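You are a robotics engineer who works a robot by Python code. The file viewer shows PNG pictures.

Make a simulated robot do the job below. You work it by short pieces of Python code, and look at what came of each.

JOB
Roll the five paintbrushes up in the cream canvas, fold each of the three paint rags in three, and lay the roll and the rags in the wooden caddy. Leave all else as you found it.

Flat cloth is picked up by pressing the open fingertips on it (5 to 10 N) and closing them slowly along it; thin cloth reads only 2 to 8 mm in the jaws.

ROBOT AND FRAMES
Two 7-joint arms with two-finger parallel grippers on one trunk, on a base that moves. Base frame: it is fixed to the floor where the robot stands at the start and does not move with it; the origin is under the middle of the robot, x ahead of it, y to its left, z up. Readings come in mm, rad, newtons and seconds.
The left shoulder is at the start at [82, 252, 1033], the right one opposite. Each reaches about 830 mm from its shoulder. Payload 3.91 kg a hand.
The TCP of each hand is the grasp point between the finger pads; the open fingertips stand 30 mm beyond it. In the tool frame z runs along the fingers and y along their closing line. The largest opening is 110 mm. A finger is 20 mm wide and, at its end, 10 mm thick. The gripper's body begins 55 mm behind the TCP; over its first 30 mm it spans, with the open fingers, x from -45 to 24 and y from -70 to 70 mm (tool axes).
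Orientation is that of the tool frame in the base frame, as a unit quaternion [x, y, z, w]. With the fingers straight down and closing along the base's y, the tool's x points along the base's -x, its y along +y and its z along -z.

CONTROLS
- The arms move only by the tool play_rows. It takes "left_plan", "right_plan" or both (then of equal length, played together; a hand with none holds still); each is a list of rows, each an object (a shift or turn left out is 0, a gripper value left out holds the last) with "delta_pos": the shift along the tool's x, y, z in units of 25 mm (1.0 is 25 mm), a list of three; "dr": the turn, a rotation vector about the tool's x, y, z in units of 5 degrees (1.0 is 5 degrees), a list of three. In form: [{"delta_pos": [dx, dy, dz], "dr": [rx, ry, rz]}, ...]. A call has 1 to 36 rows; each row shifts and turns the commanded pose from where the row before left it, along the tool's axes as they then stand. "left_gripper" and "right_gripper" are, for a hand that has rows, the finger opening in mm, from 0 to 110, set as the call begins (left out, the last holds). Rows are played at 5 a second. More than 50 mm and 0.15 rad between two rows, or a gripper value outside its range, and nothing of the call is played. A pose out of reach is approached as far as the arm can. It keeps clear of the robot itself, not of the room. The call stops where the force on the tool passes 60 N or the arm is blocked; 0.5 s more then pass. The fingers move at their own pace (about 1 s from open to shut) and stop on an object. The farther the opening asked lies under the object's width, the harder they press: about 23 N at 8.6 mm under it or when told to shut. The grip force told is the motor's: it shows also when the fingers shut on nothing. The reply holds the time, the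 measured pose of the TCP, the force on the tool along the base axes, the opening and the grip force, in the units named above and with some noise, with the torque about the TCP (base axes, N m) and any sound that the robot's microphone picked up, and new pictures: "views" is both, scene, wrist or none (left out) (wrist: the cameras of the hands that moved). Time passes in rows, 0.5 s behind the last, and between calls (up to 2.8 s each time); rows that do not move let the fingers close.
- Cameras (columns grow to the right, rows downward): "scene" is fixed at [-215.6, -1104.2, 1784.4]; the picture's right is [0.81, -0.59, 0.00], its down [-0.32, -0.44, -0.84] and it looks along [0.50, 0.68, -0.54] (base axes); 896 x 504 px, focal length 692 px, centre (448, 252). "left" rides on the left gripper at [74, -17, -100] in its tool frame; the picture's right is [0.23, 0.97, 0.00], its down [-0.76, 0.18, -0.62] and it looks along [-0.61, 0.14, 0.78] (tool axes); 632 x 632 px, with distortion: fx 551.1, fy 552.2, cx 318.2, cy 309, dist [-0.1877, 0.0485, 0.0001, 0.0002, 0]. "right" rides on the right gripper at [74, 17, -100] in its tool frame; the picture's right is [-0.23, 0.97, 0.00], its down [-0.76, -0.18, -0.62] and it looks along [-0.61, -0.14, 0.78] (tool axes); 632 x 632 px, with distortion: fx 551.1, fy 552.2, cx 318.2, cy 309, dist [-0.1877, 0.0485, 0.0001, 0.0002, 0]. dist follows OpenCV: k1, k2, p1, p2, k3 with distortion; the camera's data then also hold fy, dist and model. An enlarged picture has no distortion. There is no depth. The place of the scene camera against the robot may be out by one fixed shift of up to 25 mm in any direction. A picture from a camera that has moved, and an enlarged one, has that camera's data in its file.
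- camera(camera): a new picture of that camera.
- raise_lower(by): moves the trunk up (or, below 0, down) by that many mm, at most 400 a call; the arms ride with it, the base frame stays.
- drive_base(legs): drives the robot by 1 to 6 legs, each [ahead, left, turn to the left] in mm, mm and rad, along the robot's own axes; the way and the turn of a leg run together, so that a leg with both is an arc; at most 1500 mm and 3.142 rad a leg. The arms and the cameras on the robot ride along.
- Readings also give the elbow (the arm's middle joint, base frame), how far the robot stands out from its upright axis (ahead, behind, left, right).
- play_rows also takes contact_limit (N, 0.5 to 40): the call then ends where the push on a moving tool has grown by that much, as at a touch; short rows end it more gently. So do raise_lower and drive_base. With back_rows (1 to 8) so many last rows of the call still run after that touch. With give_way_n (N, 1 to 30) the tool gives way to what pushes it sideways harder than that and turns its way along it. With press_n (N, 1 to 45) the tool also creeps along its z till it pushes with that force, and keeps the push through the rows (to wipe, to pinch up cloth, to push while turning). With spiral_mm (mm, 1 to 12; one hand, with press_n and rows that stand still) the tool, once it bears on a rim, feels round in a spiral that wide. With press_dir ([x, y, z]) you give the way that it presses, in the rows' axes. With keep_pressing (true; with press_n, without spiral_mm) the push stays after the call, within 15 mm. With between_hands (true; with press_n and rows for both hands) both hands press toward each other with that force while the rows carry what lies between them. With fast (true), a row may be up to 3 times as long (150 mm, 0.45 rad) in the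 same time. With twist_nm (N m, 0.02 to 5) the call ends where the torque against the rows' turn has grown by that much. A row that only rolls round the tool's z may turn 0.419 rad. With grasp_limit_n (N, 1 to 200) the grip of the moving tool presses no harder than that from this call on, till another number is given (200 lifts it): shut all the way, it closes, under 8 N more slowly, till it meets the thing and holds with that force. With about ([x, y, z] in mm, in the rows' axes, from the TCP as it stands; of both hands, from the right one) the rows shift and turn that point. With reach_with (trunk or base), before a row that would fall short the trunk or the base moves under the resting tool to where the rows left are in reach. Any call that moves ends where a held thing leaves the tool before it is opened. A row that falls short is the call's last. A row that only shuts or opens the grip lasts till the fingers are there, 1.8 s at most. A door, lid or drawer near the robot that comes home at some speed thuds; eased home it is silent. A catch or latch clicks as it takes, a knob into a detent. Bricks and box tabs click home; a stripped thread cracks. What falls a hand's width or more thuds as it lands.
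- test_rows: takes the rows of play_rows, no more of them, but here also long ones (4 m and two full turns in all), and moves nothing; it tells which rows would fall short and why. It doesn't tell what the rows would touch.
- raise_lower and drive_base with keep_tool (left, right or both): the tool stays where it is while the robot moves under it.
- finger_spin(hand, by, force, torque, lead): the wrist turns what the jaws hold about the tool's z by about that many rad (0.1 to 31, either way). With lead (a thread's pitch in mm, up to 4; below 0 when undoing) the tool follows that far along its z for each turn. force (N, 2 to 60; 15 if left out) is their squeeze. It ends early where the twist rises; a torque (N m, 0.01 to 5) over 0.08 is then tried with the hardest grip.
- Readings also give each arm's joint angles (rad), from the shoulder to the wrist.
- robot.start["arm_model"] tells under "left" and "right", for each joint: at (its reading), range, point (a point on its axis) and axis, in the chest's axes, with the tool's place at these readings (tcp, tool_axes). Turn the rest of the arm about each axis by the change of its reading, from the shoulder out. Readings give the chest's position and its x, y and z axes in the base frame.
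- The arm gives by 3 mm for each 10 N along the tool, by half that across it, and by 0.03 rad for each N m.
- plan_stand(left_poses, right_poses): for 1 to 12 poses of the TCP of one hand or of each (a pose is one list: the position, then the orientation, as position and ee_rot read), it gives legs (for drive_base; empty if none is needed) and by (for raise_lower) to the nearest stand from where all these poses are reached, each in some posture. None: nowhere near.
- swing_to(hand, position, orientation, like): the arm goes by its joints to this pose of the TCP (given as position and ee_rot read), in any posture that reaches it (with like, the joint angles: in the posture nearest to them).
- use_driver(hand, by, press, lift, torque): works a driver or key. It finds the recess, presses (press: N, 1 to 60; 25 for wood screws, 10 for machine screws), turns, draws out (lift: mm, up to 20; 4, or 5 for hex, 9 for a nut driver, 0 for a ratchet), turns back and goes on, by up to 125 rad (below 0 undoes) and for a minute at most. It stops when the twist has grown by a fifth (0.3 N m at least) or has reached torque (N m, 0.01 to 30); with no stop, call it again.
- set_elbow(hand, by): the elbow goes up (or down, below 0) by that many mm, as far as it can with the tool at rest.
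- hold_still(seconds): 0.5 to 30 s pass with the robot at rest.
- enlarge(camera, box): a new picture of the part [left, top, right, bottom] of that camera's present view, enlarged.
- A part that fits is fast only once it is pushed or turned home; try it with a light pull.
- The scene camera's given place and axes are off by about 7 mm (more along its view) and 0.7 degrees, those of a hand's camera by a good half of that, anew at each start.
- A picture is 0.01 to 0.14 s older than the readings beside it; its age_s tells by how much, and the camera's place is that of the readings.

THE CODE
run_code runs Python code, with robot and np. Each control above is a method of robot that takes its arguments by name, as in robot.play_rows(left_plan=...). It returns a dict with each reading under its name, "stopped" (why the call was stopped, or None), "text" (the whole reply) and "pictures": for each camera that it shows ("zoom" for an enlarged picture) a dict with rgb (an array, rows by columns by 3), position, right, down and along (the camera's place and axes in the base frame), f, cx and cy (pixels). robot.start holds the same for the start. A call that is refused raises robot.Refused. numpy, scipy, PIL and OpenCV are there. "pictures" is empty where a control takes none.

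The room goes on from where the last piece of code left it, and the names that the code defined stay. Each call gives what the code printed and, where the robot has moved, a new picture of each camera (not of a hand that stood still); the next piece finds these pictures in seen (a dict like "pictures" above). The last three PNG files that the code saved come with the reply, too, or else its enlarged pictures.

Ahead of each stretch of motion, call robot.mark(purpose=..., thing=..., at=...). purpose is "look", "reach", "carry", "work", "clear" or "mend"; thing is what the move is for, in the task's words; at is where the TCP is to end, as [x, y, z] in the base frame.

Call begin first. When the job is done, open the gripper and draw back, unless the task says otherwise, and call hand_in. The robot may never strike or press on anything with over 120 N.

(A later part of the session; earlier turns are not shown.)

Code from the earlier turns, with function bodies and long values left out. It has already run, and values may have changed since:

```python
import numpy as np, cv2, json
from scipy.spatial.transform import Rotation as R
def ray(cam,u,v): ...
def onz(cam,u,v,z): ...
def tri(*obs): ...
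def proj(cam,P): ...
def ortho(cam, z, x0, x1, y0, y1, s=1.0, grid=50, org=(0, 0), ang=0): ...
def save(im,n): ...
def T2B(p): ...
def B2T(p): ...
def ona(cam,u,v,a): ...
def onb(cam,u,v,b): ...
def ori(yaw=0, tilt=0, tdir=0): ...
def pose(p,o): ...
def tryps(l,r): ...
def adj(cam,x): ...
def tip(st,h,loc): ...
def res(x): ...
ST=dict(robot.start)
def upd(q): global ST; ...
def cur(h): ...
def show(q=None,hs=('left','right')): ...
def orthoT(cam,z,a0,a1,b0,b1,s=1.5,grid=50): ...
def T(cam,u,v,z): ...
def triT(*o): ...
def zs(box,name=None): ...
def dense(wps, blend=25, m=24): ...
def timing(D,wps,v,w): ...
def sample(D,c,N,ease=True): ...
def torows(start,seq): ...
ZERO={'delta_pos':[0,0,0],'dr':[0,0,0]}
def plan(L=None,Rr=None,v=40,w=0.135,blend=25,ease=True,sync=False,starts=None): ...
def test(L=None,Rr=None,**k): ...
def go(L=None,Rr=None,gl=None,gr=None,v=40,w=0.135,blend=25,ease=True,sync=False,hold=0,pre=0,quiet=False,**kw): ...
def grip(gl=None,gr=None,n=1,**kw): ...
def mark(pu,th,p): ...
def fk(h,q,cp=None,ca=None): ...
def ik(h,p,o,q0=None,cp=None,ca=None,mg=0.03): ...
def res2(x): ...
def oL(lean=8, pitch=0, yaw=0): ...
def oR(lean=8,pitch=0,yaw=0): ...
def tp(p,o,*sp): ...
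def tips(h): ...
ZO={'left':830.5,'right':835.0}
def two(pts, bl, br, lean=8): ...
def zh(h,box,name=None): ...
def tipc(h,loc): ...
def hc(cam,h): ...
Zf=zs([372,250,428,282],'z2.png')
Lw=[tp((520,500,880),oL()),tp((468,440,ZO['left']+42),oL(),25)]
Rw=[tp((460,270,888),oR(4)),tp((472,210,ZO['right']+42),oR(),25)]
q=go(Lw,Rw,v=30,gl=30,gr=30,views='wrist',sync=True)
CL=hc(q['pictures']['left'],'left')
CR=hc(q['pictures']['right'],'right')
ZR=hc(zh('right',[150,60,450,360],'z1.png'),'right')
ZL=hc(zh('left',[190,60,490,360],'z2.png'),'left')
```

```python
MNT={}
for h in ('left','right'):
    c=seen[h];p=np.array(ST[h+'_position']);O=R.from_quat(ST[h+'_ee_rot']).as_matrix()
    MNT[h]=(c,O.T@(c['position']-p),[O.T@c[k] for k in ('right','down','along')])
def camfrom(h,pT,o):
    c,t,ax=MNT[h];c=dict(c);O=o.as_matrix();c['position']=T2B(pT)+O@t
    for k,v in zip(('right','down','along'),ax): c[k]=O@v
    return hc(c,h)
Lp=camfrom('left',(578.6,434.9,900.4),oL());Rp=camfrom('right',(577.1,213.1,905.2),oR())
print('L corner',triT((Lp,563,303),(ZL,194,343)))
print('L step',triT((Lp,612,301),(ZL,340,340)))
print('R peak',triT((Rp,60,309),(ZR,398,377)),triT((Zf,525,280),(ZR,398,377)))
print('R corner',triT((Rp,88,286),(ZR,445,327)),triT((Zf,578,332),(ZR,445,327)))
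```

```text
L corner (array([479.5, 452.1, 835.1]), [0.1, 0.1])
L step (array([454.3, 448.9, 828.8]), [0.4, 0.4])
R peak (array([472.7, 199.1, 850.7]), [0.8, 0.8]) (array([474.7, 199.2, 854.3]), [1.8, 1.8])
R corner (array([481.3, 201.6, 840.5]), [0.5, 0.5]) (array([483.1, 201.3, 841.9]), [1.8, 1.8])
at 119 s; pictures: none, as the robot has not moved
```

```python
q=go([tp((465,439,ZO['left']+2),oL())],[tp((473,209,ZO['right']+6),oR())],v=12,gl=26,gr=26,quiet=True,contact_limit=4)
q=grip(gl=0,gr=0,n=3,grasp_limit_n=20,views='wrist')
ZR=hc(zh('right',[150,60,450,360],'z1.png'),'right');ZL=hc(zh('left',[190,60,490,360],'z2.png'),'left')
```

```text
left T [465.1 443.  862.1] z [0.0, -0.14, -0.99] x [0.0, -0.99, 0.14] F [ 0.  -0.1  0.3] w 6.5 gf 20.2 elb [ 315.  730. 1123.] q [1.808, 1.059, -1.735, 2.168, -1.773, 1.227, -0.438]
right T [472.9 204.8 871. ] z [0.0, 0.14, -0.99] x [0.0, 0.99, 0.14] F [-0.   0.1  0. ] w 2.0 gf 23.5 elb [ 453. -125. 1112.] q [1.85, 0.316, -1.735, 1.89, -1.772, 1.279, 0.035]
at 123 s; pictures: scene, right, left, z1.png, z2.png
```

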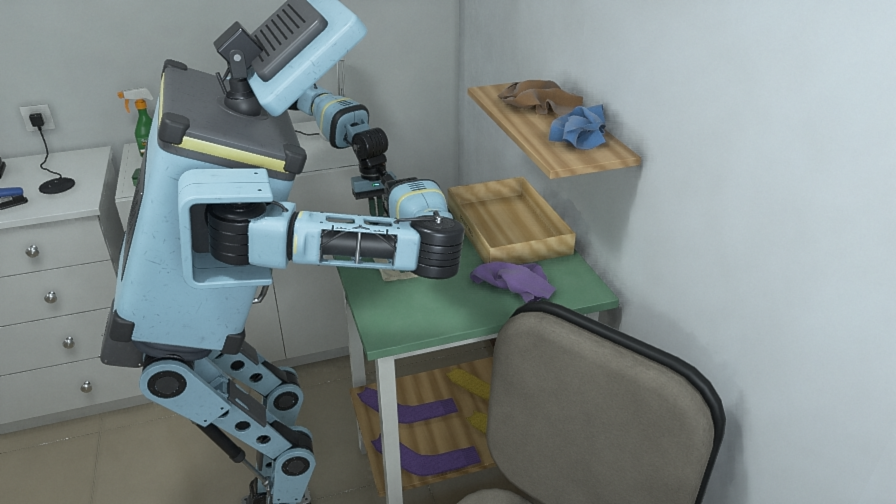

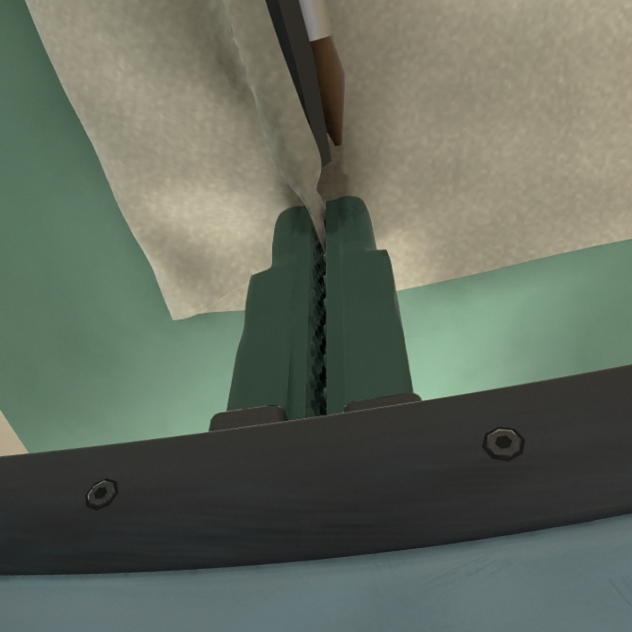

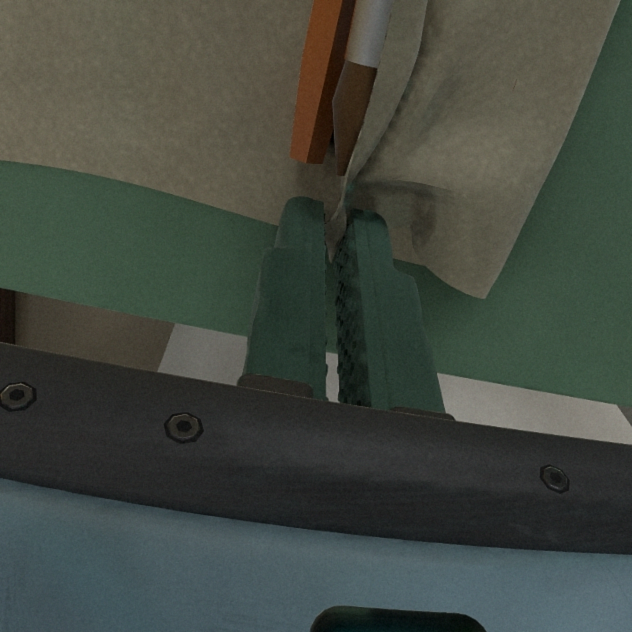

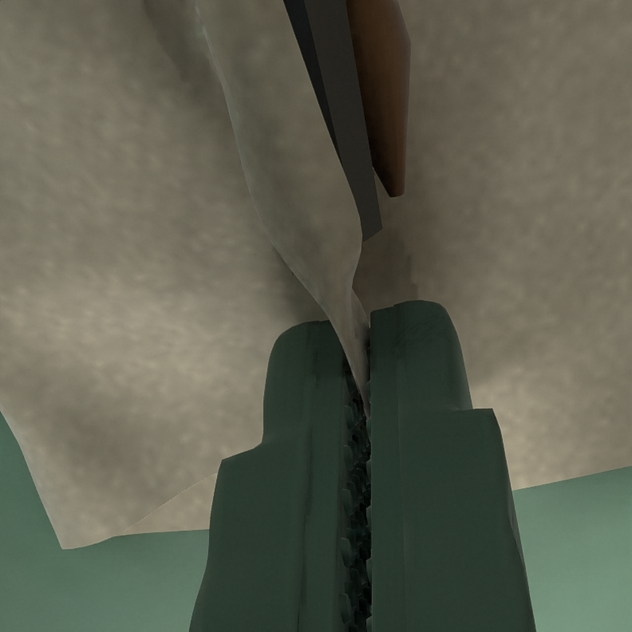

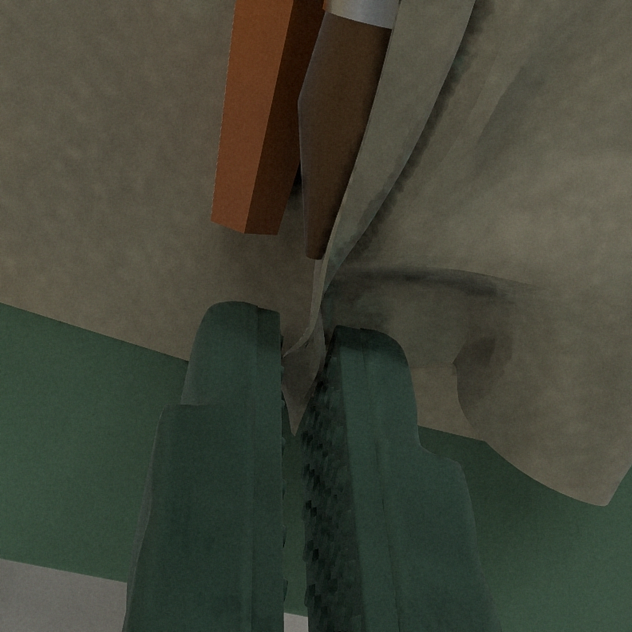

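```python
Lw=[tp((467,438,ZO['left']+26),oL(8,-8)),tp((478,439,ZO['left']+33),oL(8,-15)),tp((492,439.5,ZO['left']+22),oL(8,-18))]
Rw=[tp((473,210,ZO['right']+26),oR(8,-8)),tp((481,209,ZO['right']+33),oR(8,-15)),tp((494,208.5,ZO['right']+22),oR(8,-18))]
mark('work','canvas',Rw[-1][0])
q=go(Lw,Rw,v=7,sync=True,views='wrist',blend=8)
CL=hc(q['pictures']['left'],'left');CR=hc(q['pictures']['right'],'right')
save(np.hstack([orthoT(CL,842,380,540,350,500,3,10),orthoT(CR,846,380,540,150,300,3,10)]),'o1.png')
```

```text
left T [501.3 443.9 881.4] z [-0.31, -0.14, -0.94] x [0.04, -0.99, 0.13] F [-0.3 -0.7  0.1] w 5.4 gf 17.3 elb [ 359.  695. 1128.] q [1.857, 0.895, -1.703, 1.817, -1.377, 1.442, -0.665]
right T [503.3 203.8 886.2] z [-0.3, 0.15, -0.94] x [0.04, 0.99, 0.14] F [ 0.3  0.2 -0.1] w 2.0 gf 23.0 elb [ 454. -112. 1103.] q [1.812, 0.276, -1.628, 1.574, -1.407, 1.407, -0.281]
at 126 s; pictures: scene, right, left, o1.png
```

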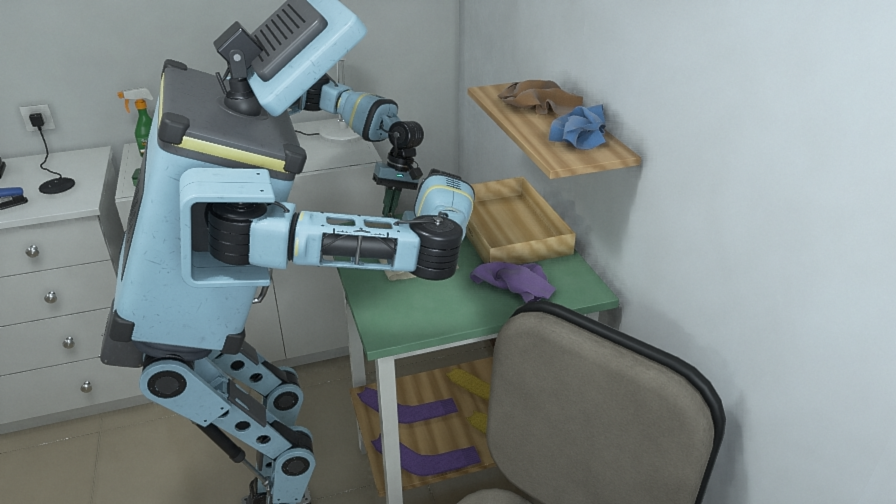

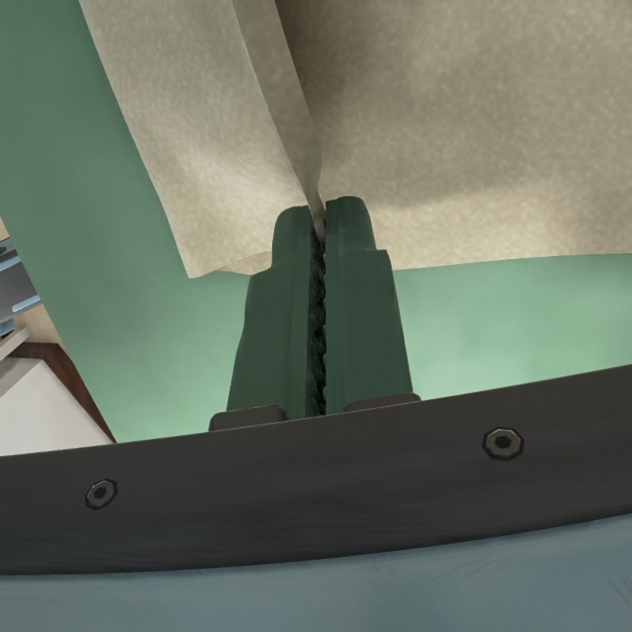

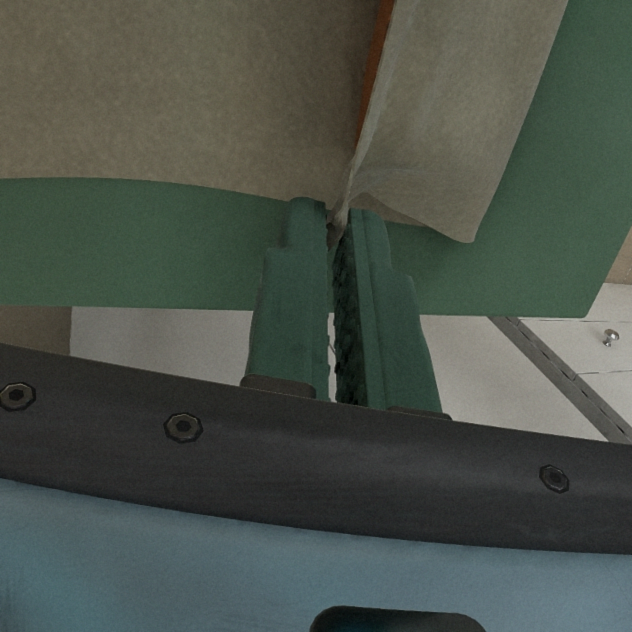

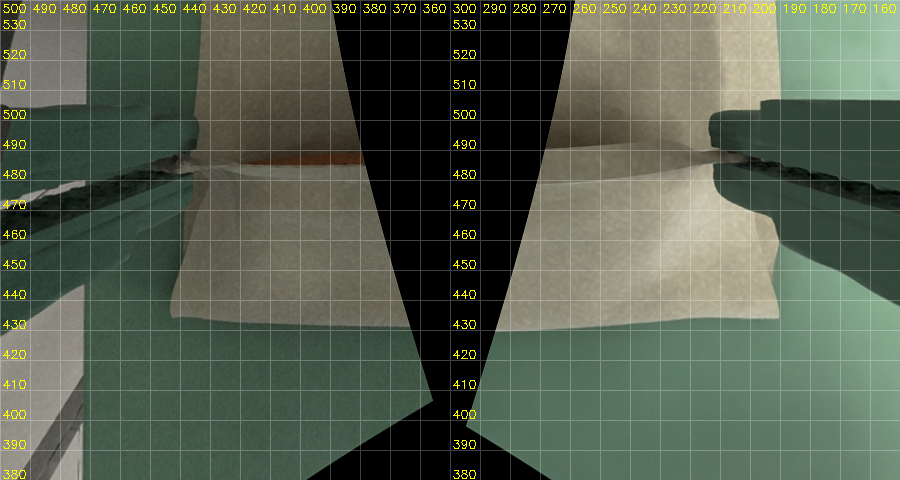

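```python
Lw=[tp((496,441,ZO['left']+14),oL(8,-18)),tp((495,442,ZO['left']+5.5),oL(8,-15))]
Rw=[tp((497,207,ZO['right']+14),oR(8,-18)),tp((496,206,ZO['right']+6),oR(8,-15))]
q=go(Lw,Rw,v=4,sync=True,views='wrist',blend=4,contact_limit=5)
print(tips('left'),tips('right'))
CL=hc(q['pictures']['left'],'left');CR=hc(q['pictures']['right'],'right')
save(np.hstack([orthoT(CL,838,380,540,350,500,3,10),orthoT(CR,842,380,540,150,300,3,10)]),'o1.png')
```

```text
left T [503.  445.8 863.6] z [-0.26, -0.13, -0.96] x [0.03, -0.99, 0.13] F [ 0.1 -1.3  0.2] w 5.4 gf 17.5 elb [ 356.  697. 1122.] q [1.829, 0.902, -1.714, 1.833, -1.447, 1.388, -0.665]
right T [504.  202.5 870.6] z [-0.26, 0.14, -0.96] x [0.04, 0.99, 0.13] F [-0.2  1.3 -0.1] w 2.0 gf 22.8 elb [ 454. -111. 1098.] q [1.799, 0.274, -1.655, 1.587, -1.464, 1.375, -0.269]
[495.2  441.83 834.89] [496.18 206.57 841.93]
at 128 s; pictures: scene, right, left, o1.png
```

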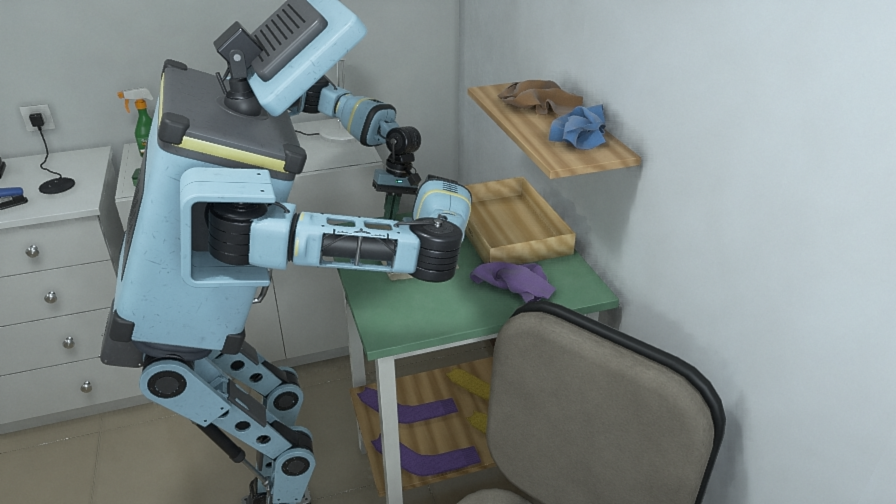

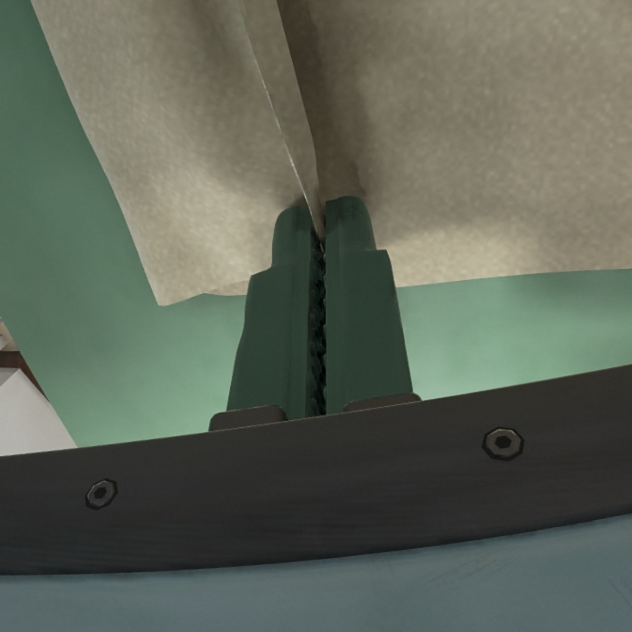

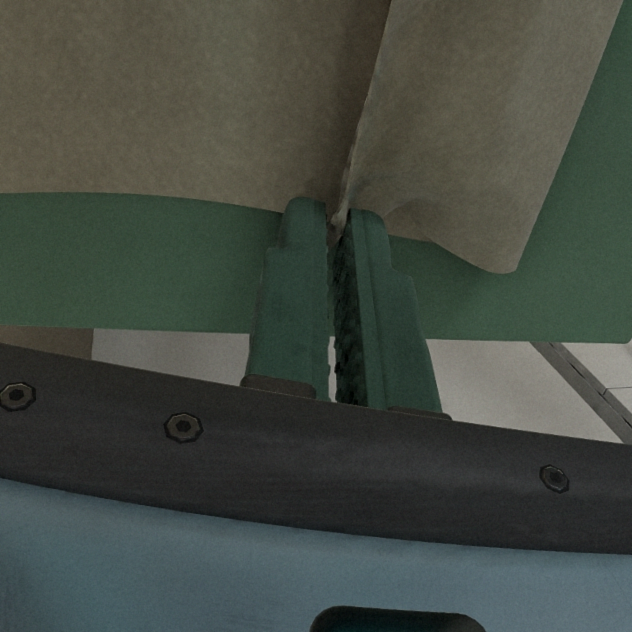

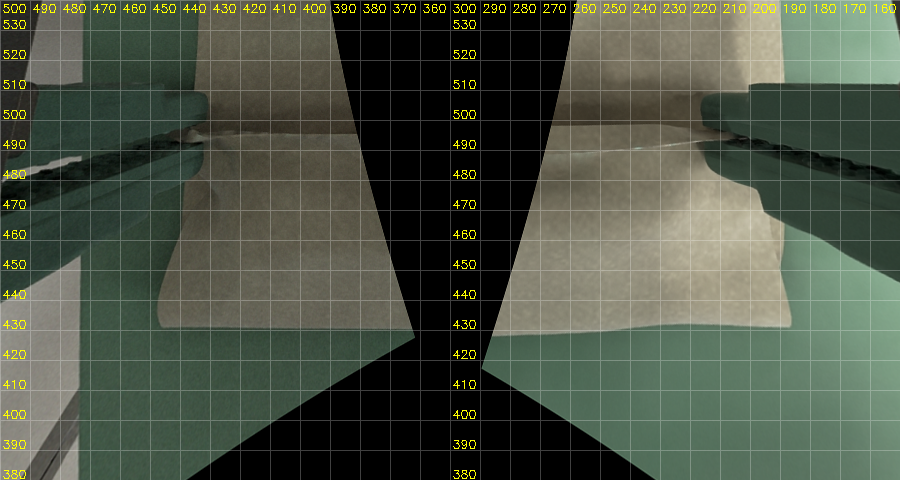

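```python
Lw=[tp((493,443.8,ZO['left']+5),oL(8,-15)),tp((474,443.8,ZO['left']+5),oL(8,-15))]
Rw=[tp((494,204.4,ZO['right']+5.5),oR(8,-15)),tp((474,204.4,ZO['right']+5.5),oR(8,-15))]
mark('work','canvas',Rw[-1][0])
q=go(Lw,Rw,v=3.5,sync=True,views='wrist',blend=1)
print(tips('left'),tips('right'))
CL=hc(q['pictures']['left'],'left');CR=hc(q['pictures']['right'],'right')
save(np.hstack([orthoT(CL,838,380,540,350,500,3,10),orthoT(CR,842,380,540,150,300,3,10)]),'o1.png')
Ze=zs([365,235,477,298],'z3.png')
```

```text
left T [481.8 447.3 865.1] z [-0.26, -0.15, -0.95] x [0.04, -0.99, 0.14] F [ 0.4 -3.4  0.3] w 5.4 gf 16.9 elb [ 343.  708. 1122.] q [1.819, 0.953, -1.71, 1.915, -1.456, 1.372, -0.627]
right T [481.6 200.7 869.6] z [-0.26, 0.15, -0.95] x [0.03, 0.99, 0.14] F [0.3 3.4 0. ] w 2.0 gf 23.1 elb [ 451. -122. 1095.] q [1.791, 0.307, -1.66, 1.686, -1.491, 1.349, -0.202]
[474.03 442.86 836.47] [473.75 205.05 840.97]
at 130 s; pictures: scene, right, left, o1.png, z3.png
```

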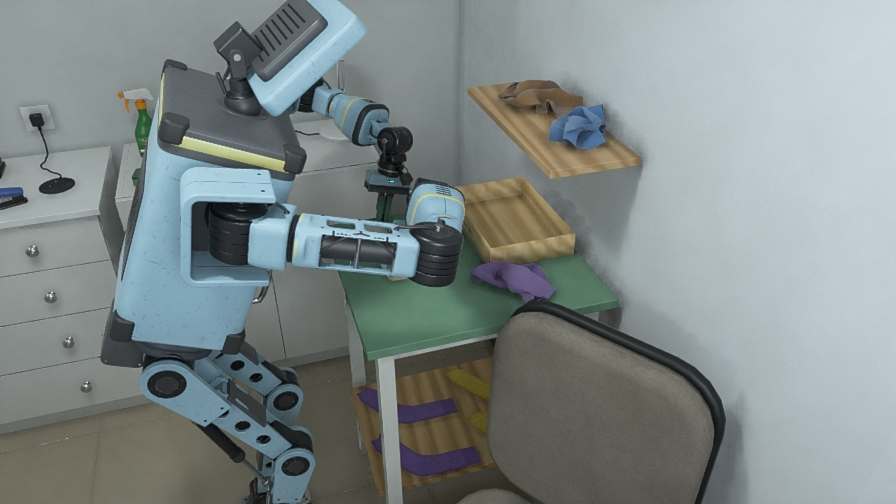

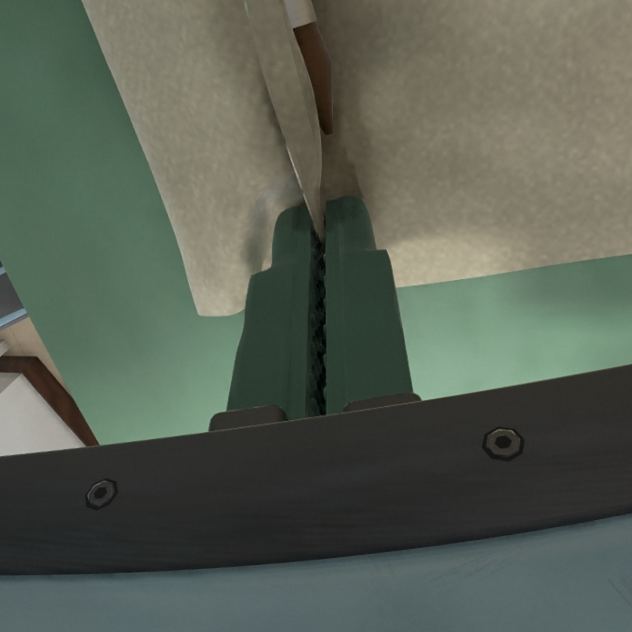

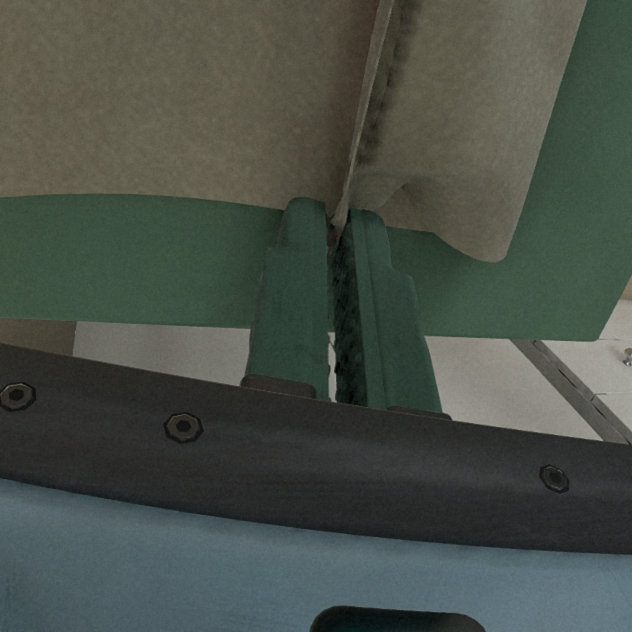

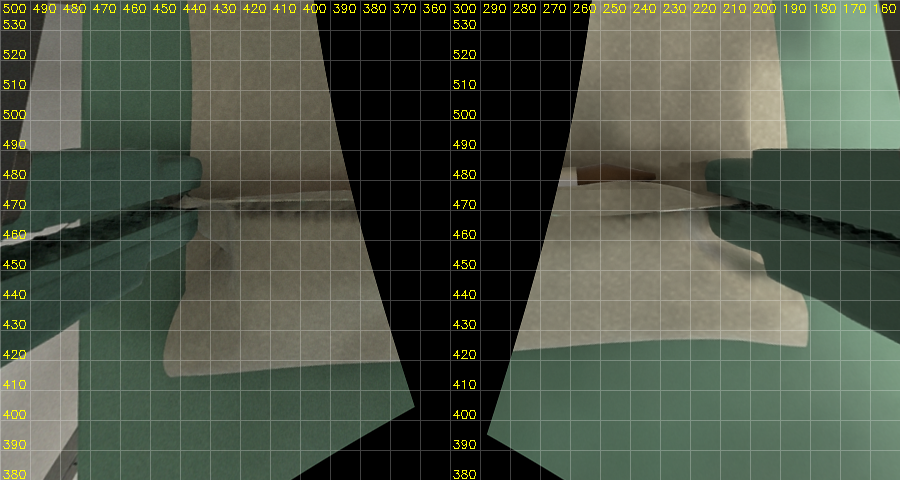

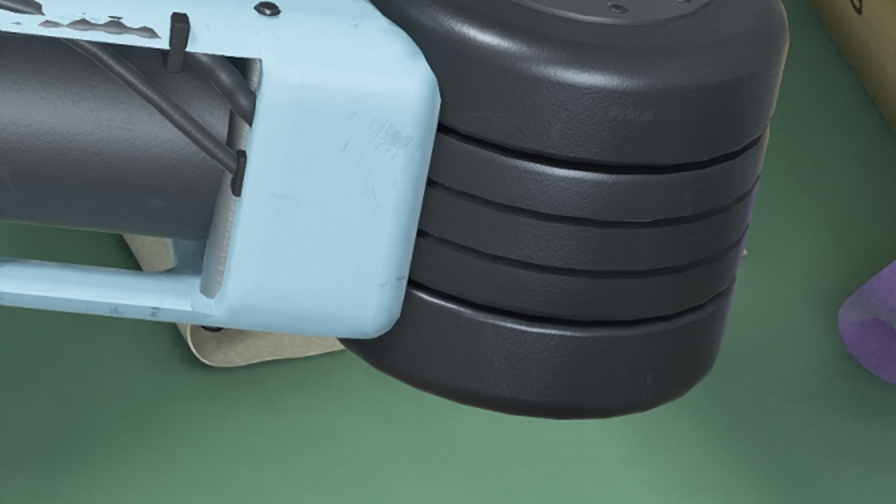

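```python
Lw=[tp((480,441.5,ZO['left']+14),oL(8,-35))]
Rw=[tp((486,206.5,ZO['right']+15),oR(8,-35))]
q=go(Lw,Rw,v=4,sync=True,quiet=True)
Lw=[tp((497,441,ZO['left']+14),oL(8,-35),5),tp((520,436,ZO['left']+34),oL(8,-25),12),tp((545,428,ZO['left']+42),oL(8,-10),15)]
Rw=[tp((503,207,ZO['right']+14),oR(8,-35),5),tp((524,211,ZO['right']+34),oR(8,-25),12),tp((545,216,ZO['right']+42),oR(8,-10),15)]
mark('clear','canvas',Rw[-1][0])
q=go(Lw,Rw,sync=True,gl=16,gr=14,pre=2,views='wrist',grasp_limit_n=200,blend=8)
CL=hc(q['pictures']['left'],'left');CR=hc(q['pictures']['right'],'right')
save(np.hstack([orthoT(CL,830.5,400,660,350,500,3,10),orthoT(CR,835,400,660,150,300,3,10)]),'o1.png')
Ze=zs([365,235,477,298],'z3.png')
```

```text
left T [551.  432.  901.5] z [-0.18, -0.14, -0.97] x [0.03, -0.99, 0.14] F [-0.2  0.2 -0.1] w 16.3 gf 0.0 elb [ 374.  680. 1137.] q [1.901, 0.834, -1.672, 1.735, -1.429, 1.412, -0.681]
right T [550.4 211.8 907.4] z [-0.17, 0.14, -0.98] x [0.02, 0.99, 0.14] F [-0.2 -0.1 -0.3] w 13.9 gf 0.2 elb [ 461.  -96. 1125.] q [1.883, 0.23, -1.63, 1.48, -1.463, 1.396, -0.326]
at 135 s; pictures: scene, right, left, o1.png, z3.png
```

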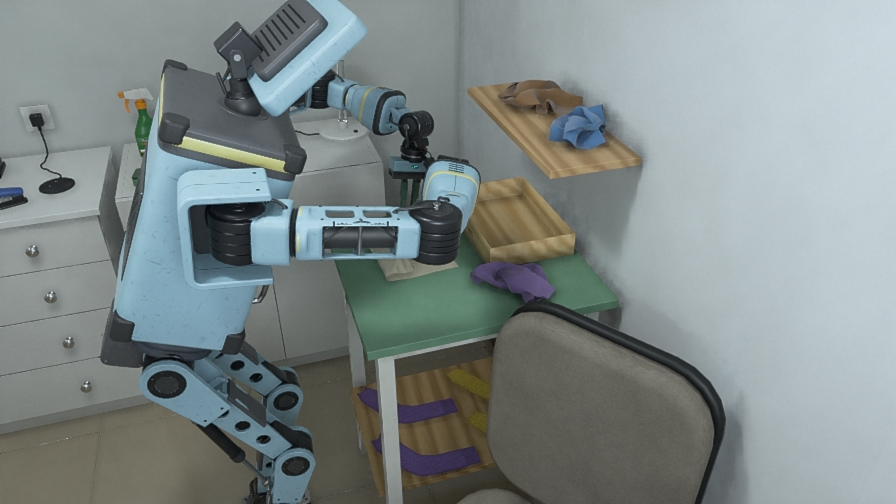

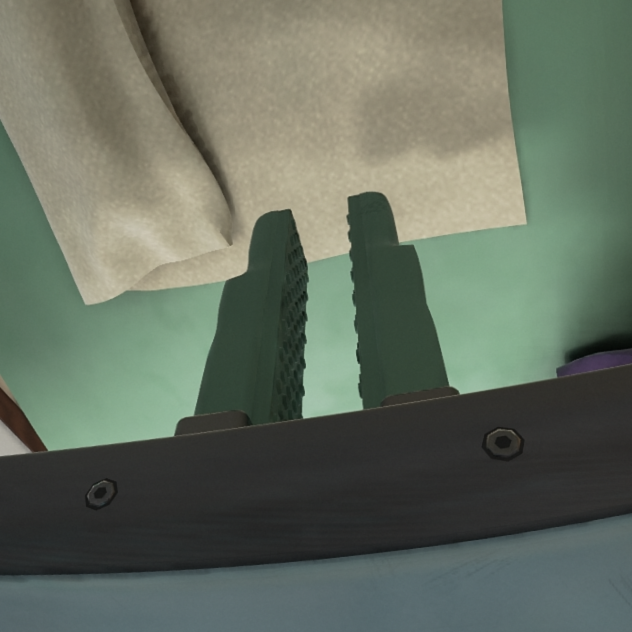

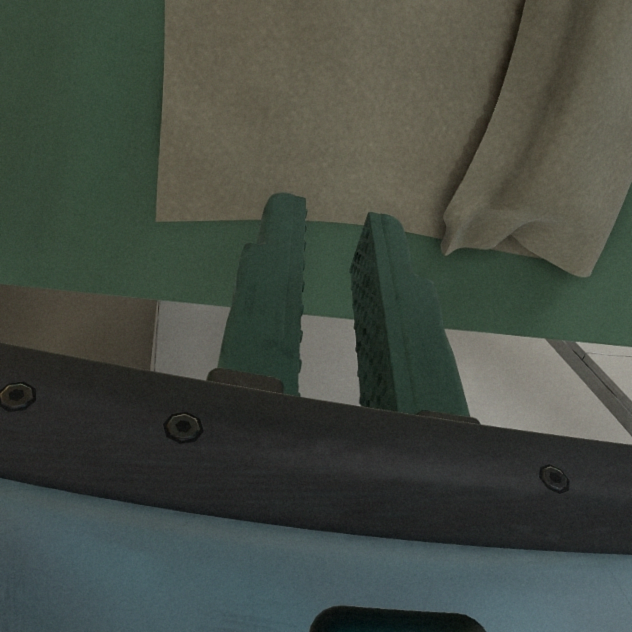

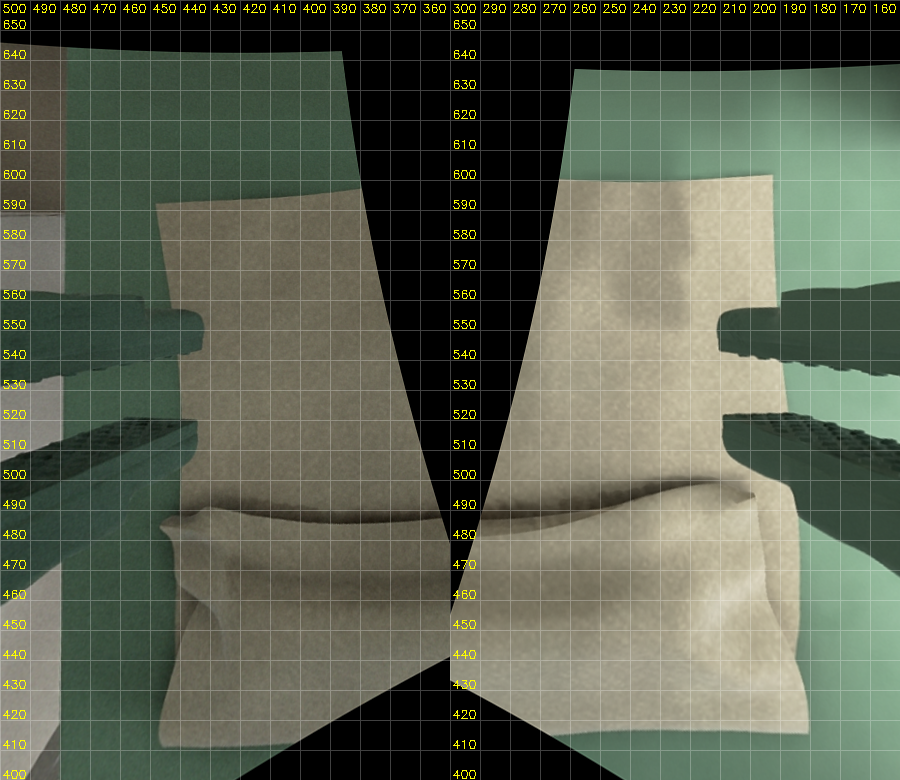

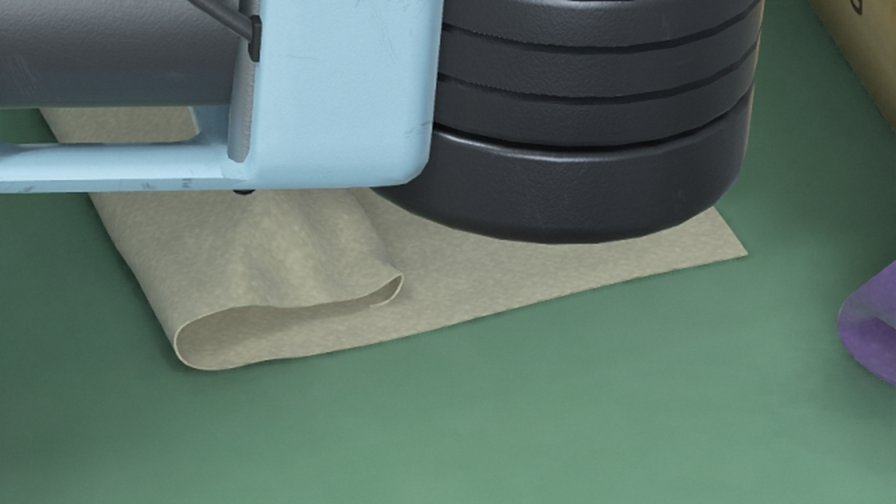

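```python
Lw=[tp((570,428,ZO['left']+25),oL()),tp((577,428,ZO['left']+3),oL(),12)]
Rw=[tp((576,213,ZO['right']+25),oR()),tp((585,213,ZO['right']+3),oR(),12)]
mark('reach','canvas',Rw[-1][0])
q=go(Lw,Rw,v=20,sync=True,gl=25,gr=25,quiet=True)
def press(hs,n=6,rows=5):
    for i in range(3):
        q=upd(robot.play_rows(**{h+'_plan':[ZERO]*rows for h in hs},press_n=n))
        if all(ST[h+'_ft_force'][2]>n*0.6 for h in hs): break
        rows=3
    show(q,hs);print([tips(h).round(1) for h in hs]);return q
def pinch(hs,n=6,rows=6,lim=7.5):
    q=upd(robot.play_rows(**{h+'_plan':[ZERO]*rows for h in hs},**{h+'_gripper':0 for h in hs},press_n=n,grasp_limit_n=lim));show(q,hs);return q
press(['left','right'])
mark('work','canvas',cur('right')[0])
pinch(['left','right'])
ZR=hc(zh('right',[150,60,450,360],'z1.png'),'right');ZL=hc(zh('left',[190,60,490,360],'z2.png'),'left')
```

```text
left T [576.7 432.  860.2] z [0.0, -0.14, -0.99] x [-0.01, -0.99, 0.14] F [0.1 0.6 6.5] w 25.2 gf 0.1 elb [ 374.  679. 1123.] q [1.845, 0.826, -1.716, 1.731, -1.628, 1.229, -0.675]
right T [585.  208.9 865.9] z [-0.0, 0.13, -0.99] x [0.0, 0.99, 0.13] F [-0.4 -0.3  6.4] w 25.2 gf 0.1 elb [ 459.  -91. 1111.] q [1.843, 0.216, -1.696, 1.431, -1.648, 1.269, -0.344]
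[array([576.8, 427.9, 830.5]), array([585. , 212.9, 836.2])]
left T [576.7 431.7 860.2] z [0.01, -0.14, -0.99] x [-0.01, -0.99, 0.14] F [ 0.2 -0.3  5.2] w 2.0 gf 7.1 elb [ 374.  679. 1123.] q [1.841, 0.829, -1.712, 1.731, -1.625, 1.223, -0.679]
right T [584.8 209.3 866. ] z [0.01, 0.14, -0.99] x [0.0, 0.99, 0.14] F [-0.6 -0.3  5.5] w 2.0 gf 6.3 elb [ 459.  -92. 1111.] q [1.843, 0.216, -1.696, 1.436, -1.655, 1.265, -0.337]
at 140 s; pictures: scene, right, left, z1.png, z2.png
```

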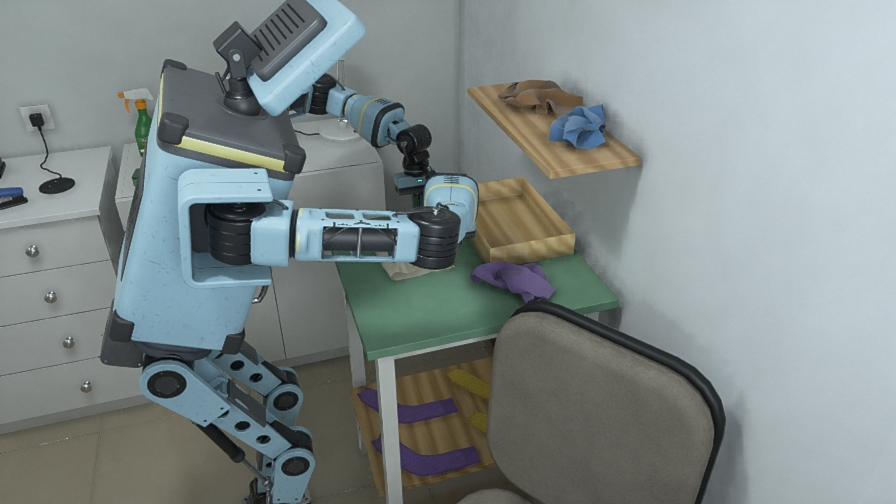

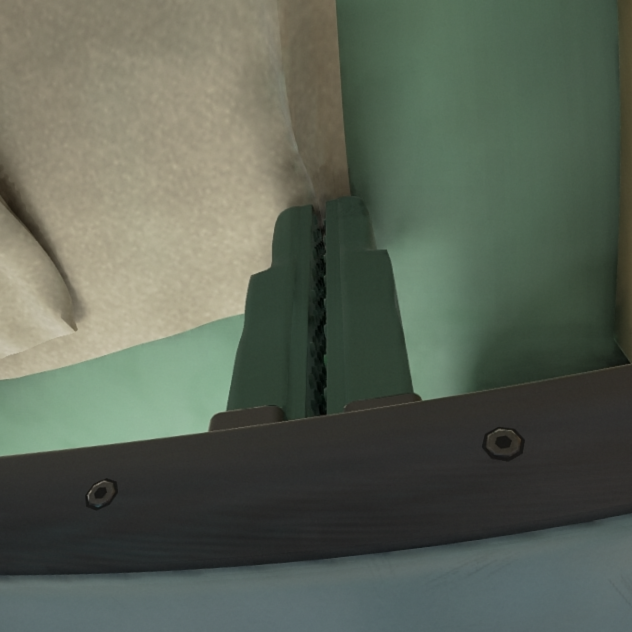

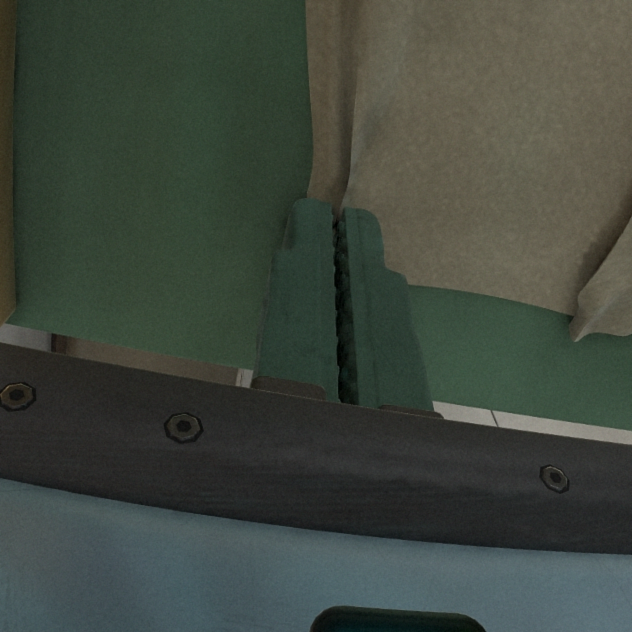

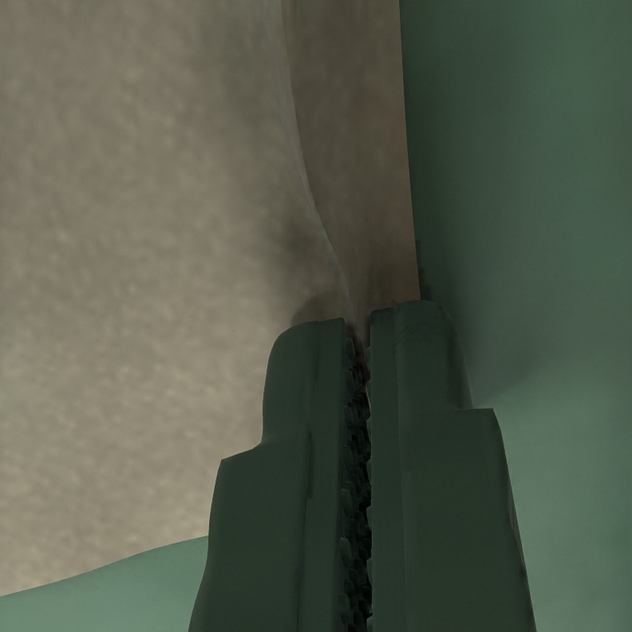

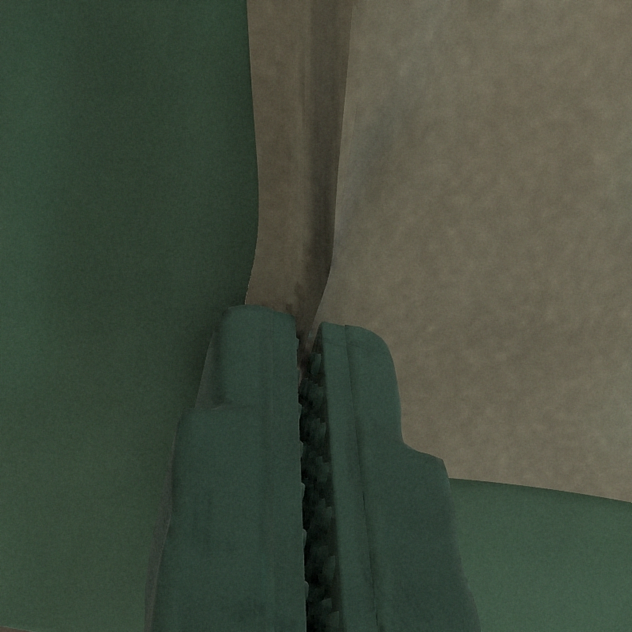

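```python
pts=[(568,36,0),(525,73,6),(468,70,8),(428,44,6),(414,24,4)]
Lw,Rw=two(pts,429,212)
Lw=[(w[0]-np.array([4,0,0]),w[1]) for w in Lw];Rw=[(w[0]+np.array([2,0,0]),w[1]) for w in Rw]
test(Lw,Rw,sync=True)
mark('work','canvas',Rw[-1][0])
q=go(Lw,Rw,v=14,sync=True,views='wrist',gl=0,gr=0,grasp_limit_n=20)
CL=hc(q['pictures']['left'],'left');CR=hc(q['pictures']['right'],'right')
save(np.hstack([orthoT(CL,842,360,540,350,500,3,10),orthoT(CR,846,360,540,150,300,3,10)]),'o1.png')
Ze=zs([345,235,457,298],'z3.png')
```

```text
every row is in reach
left T [407.9 434.3 881.7] z [0.06, -0.13, -0.99] x [-0.01, -0.99, 0.13] F [ 0.2 -1.   0.1] w 1.7 gf 23.3 elb [ 292.  744. 1130.] q [1.834, 1.143, -1.765, 2.428, -1.902, 1.257, -0.253]
right T [413.7 207.3 886.4] z [0.07, 0.14, -0.99] x [-0.01, 0.99, 0.14] F [-0.2  1.1 -0.2] w 1.7 gf 22.9 elb [ 456. -120. 1120.] q [1.881, 0.3, -1.758, 2.124, -1.887, 1.323, 0.293]
at 144 s; pictures: scene, right, left, o1.png, z3.png
```

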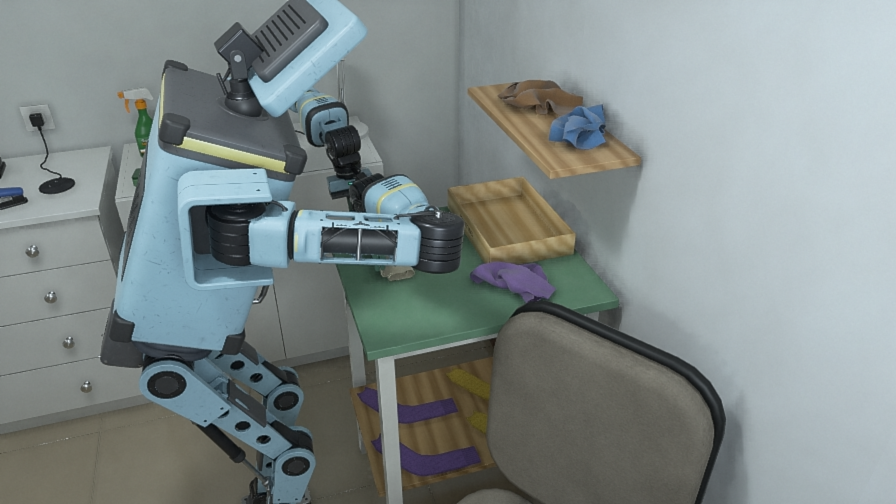

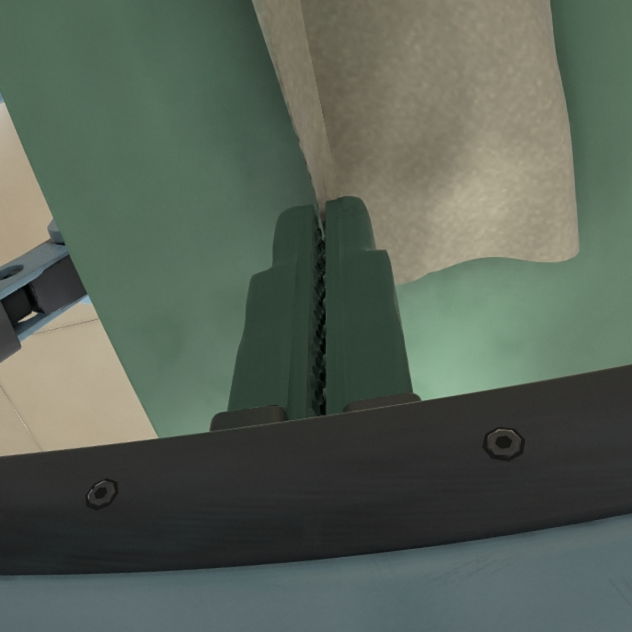

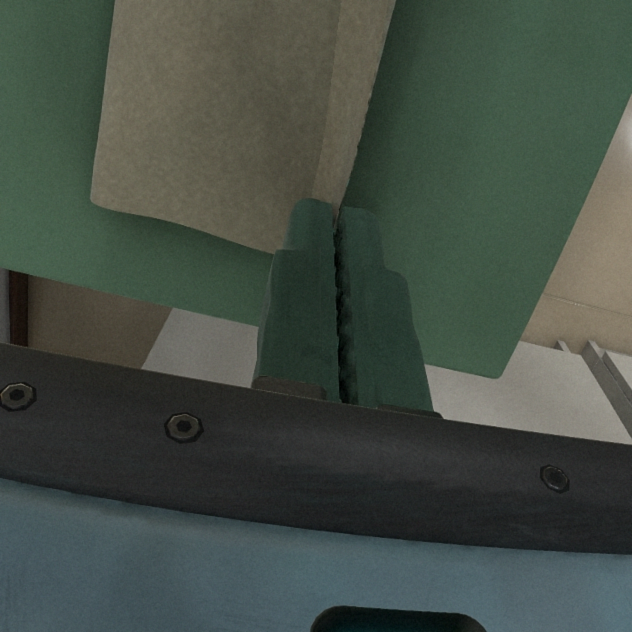

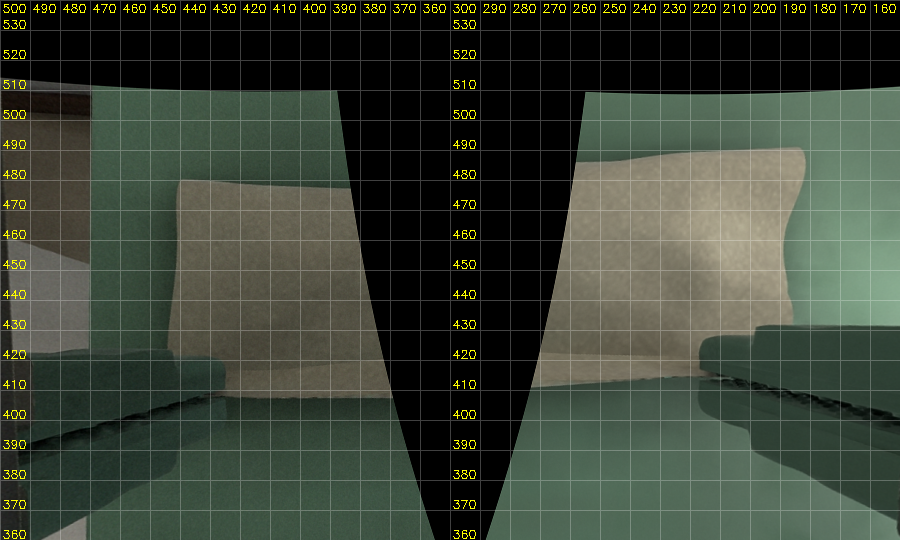

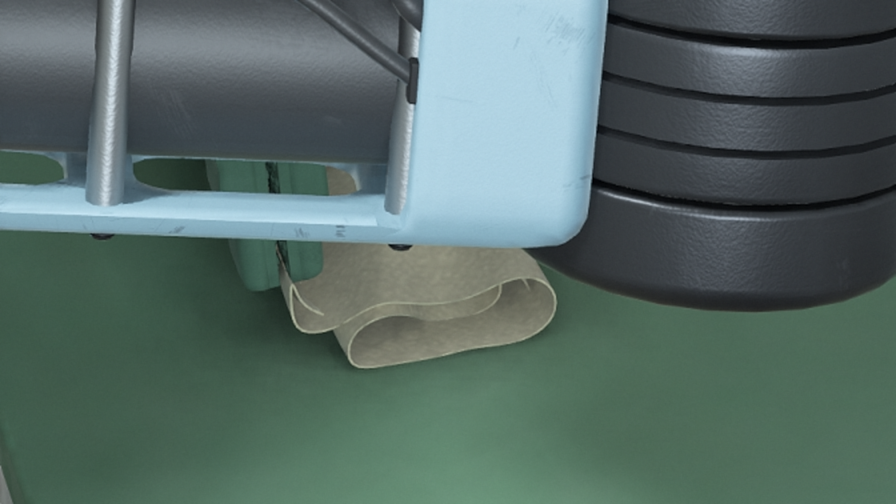

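```python
Lw=[tp((408,430.5,ZO['left']+12),oL(8,4)),tp((411,431,ZO['left']+5),oL(8,3)),tp((428,431,ZO['left']+4.5),oL(8,3))]
Rw=[tp((413,210.5,ZO['right']+12),oR(8,4)),tp((415,210,ZO['right']+5),oR(8,3)),tp((432,210,ZO['right']+4.5),oR(8,3))]
mark('work','canvas',Rw[-1][0])
q=go(Lw,Rw,v=4.5,sync=True,views='wrist',blend=4)
CL=hc(q['pictures']['left'],'left');CR=hc(q['pictures']['right'],'right')
save(np.hstack([orthoT(CL,842,360,540,350,500,3,10),orthoT(CR,846,360,540,150,300,3,10)]),'o1.png')
Ze=zs([345,235,457,298],'z3.png')
```

```text
left T [427.  434.3 864.5] z [0.05, -0.14, -0.99] x [-0.01, -0.99, 0.14] F [-0.  -2.8  0.4] w 1.7 gf 23.0 elb [ 300.  739. 1122.] q [1.801, 1.11, -1.763, 2.339, -1.899, 1.216, -0.309]
right T [431.  205.7 869.6] z [0.05, 0.14, -0.99] x [-0.01, 0.99, 0.14] F [-0.5  3.3  0.2] w 1.7 gf 22.5 elb [ 454. -123. 1111.] q [1.855, 0.307, -1.772, 2.049, -1.881, 1.295, 0.215]
at 146 s; pictures: scene, right, left, o1.png, z3.png
```

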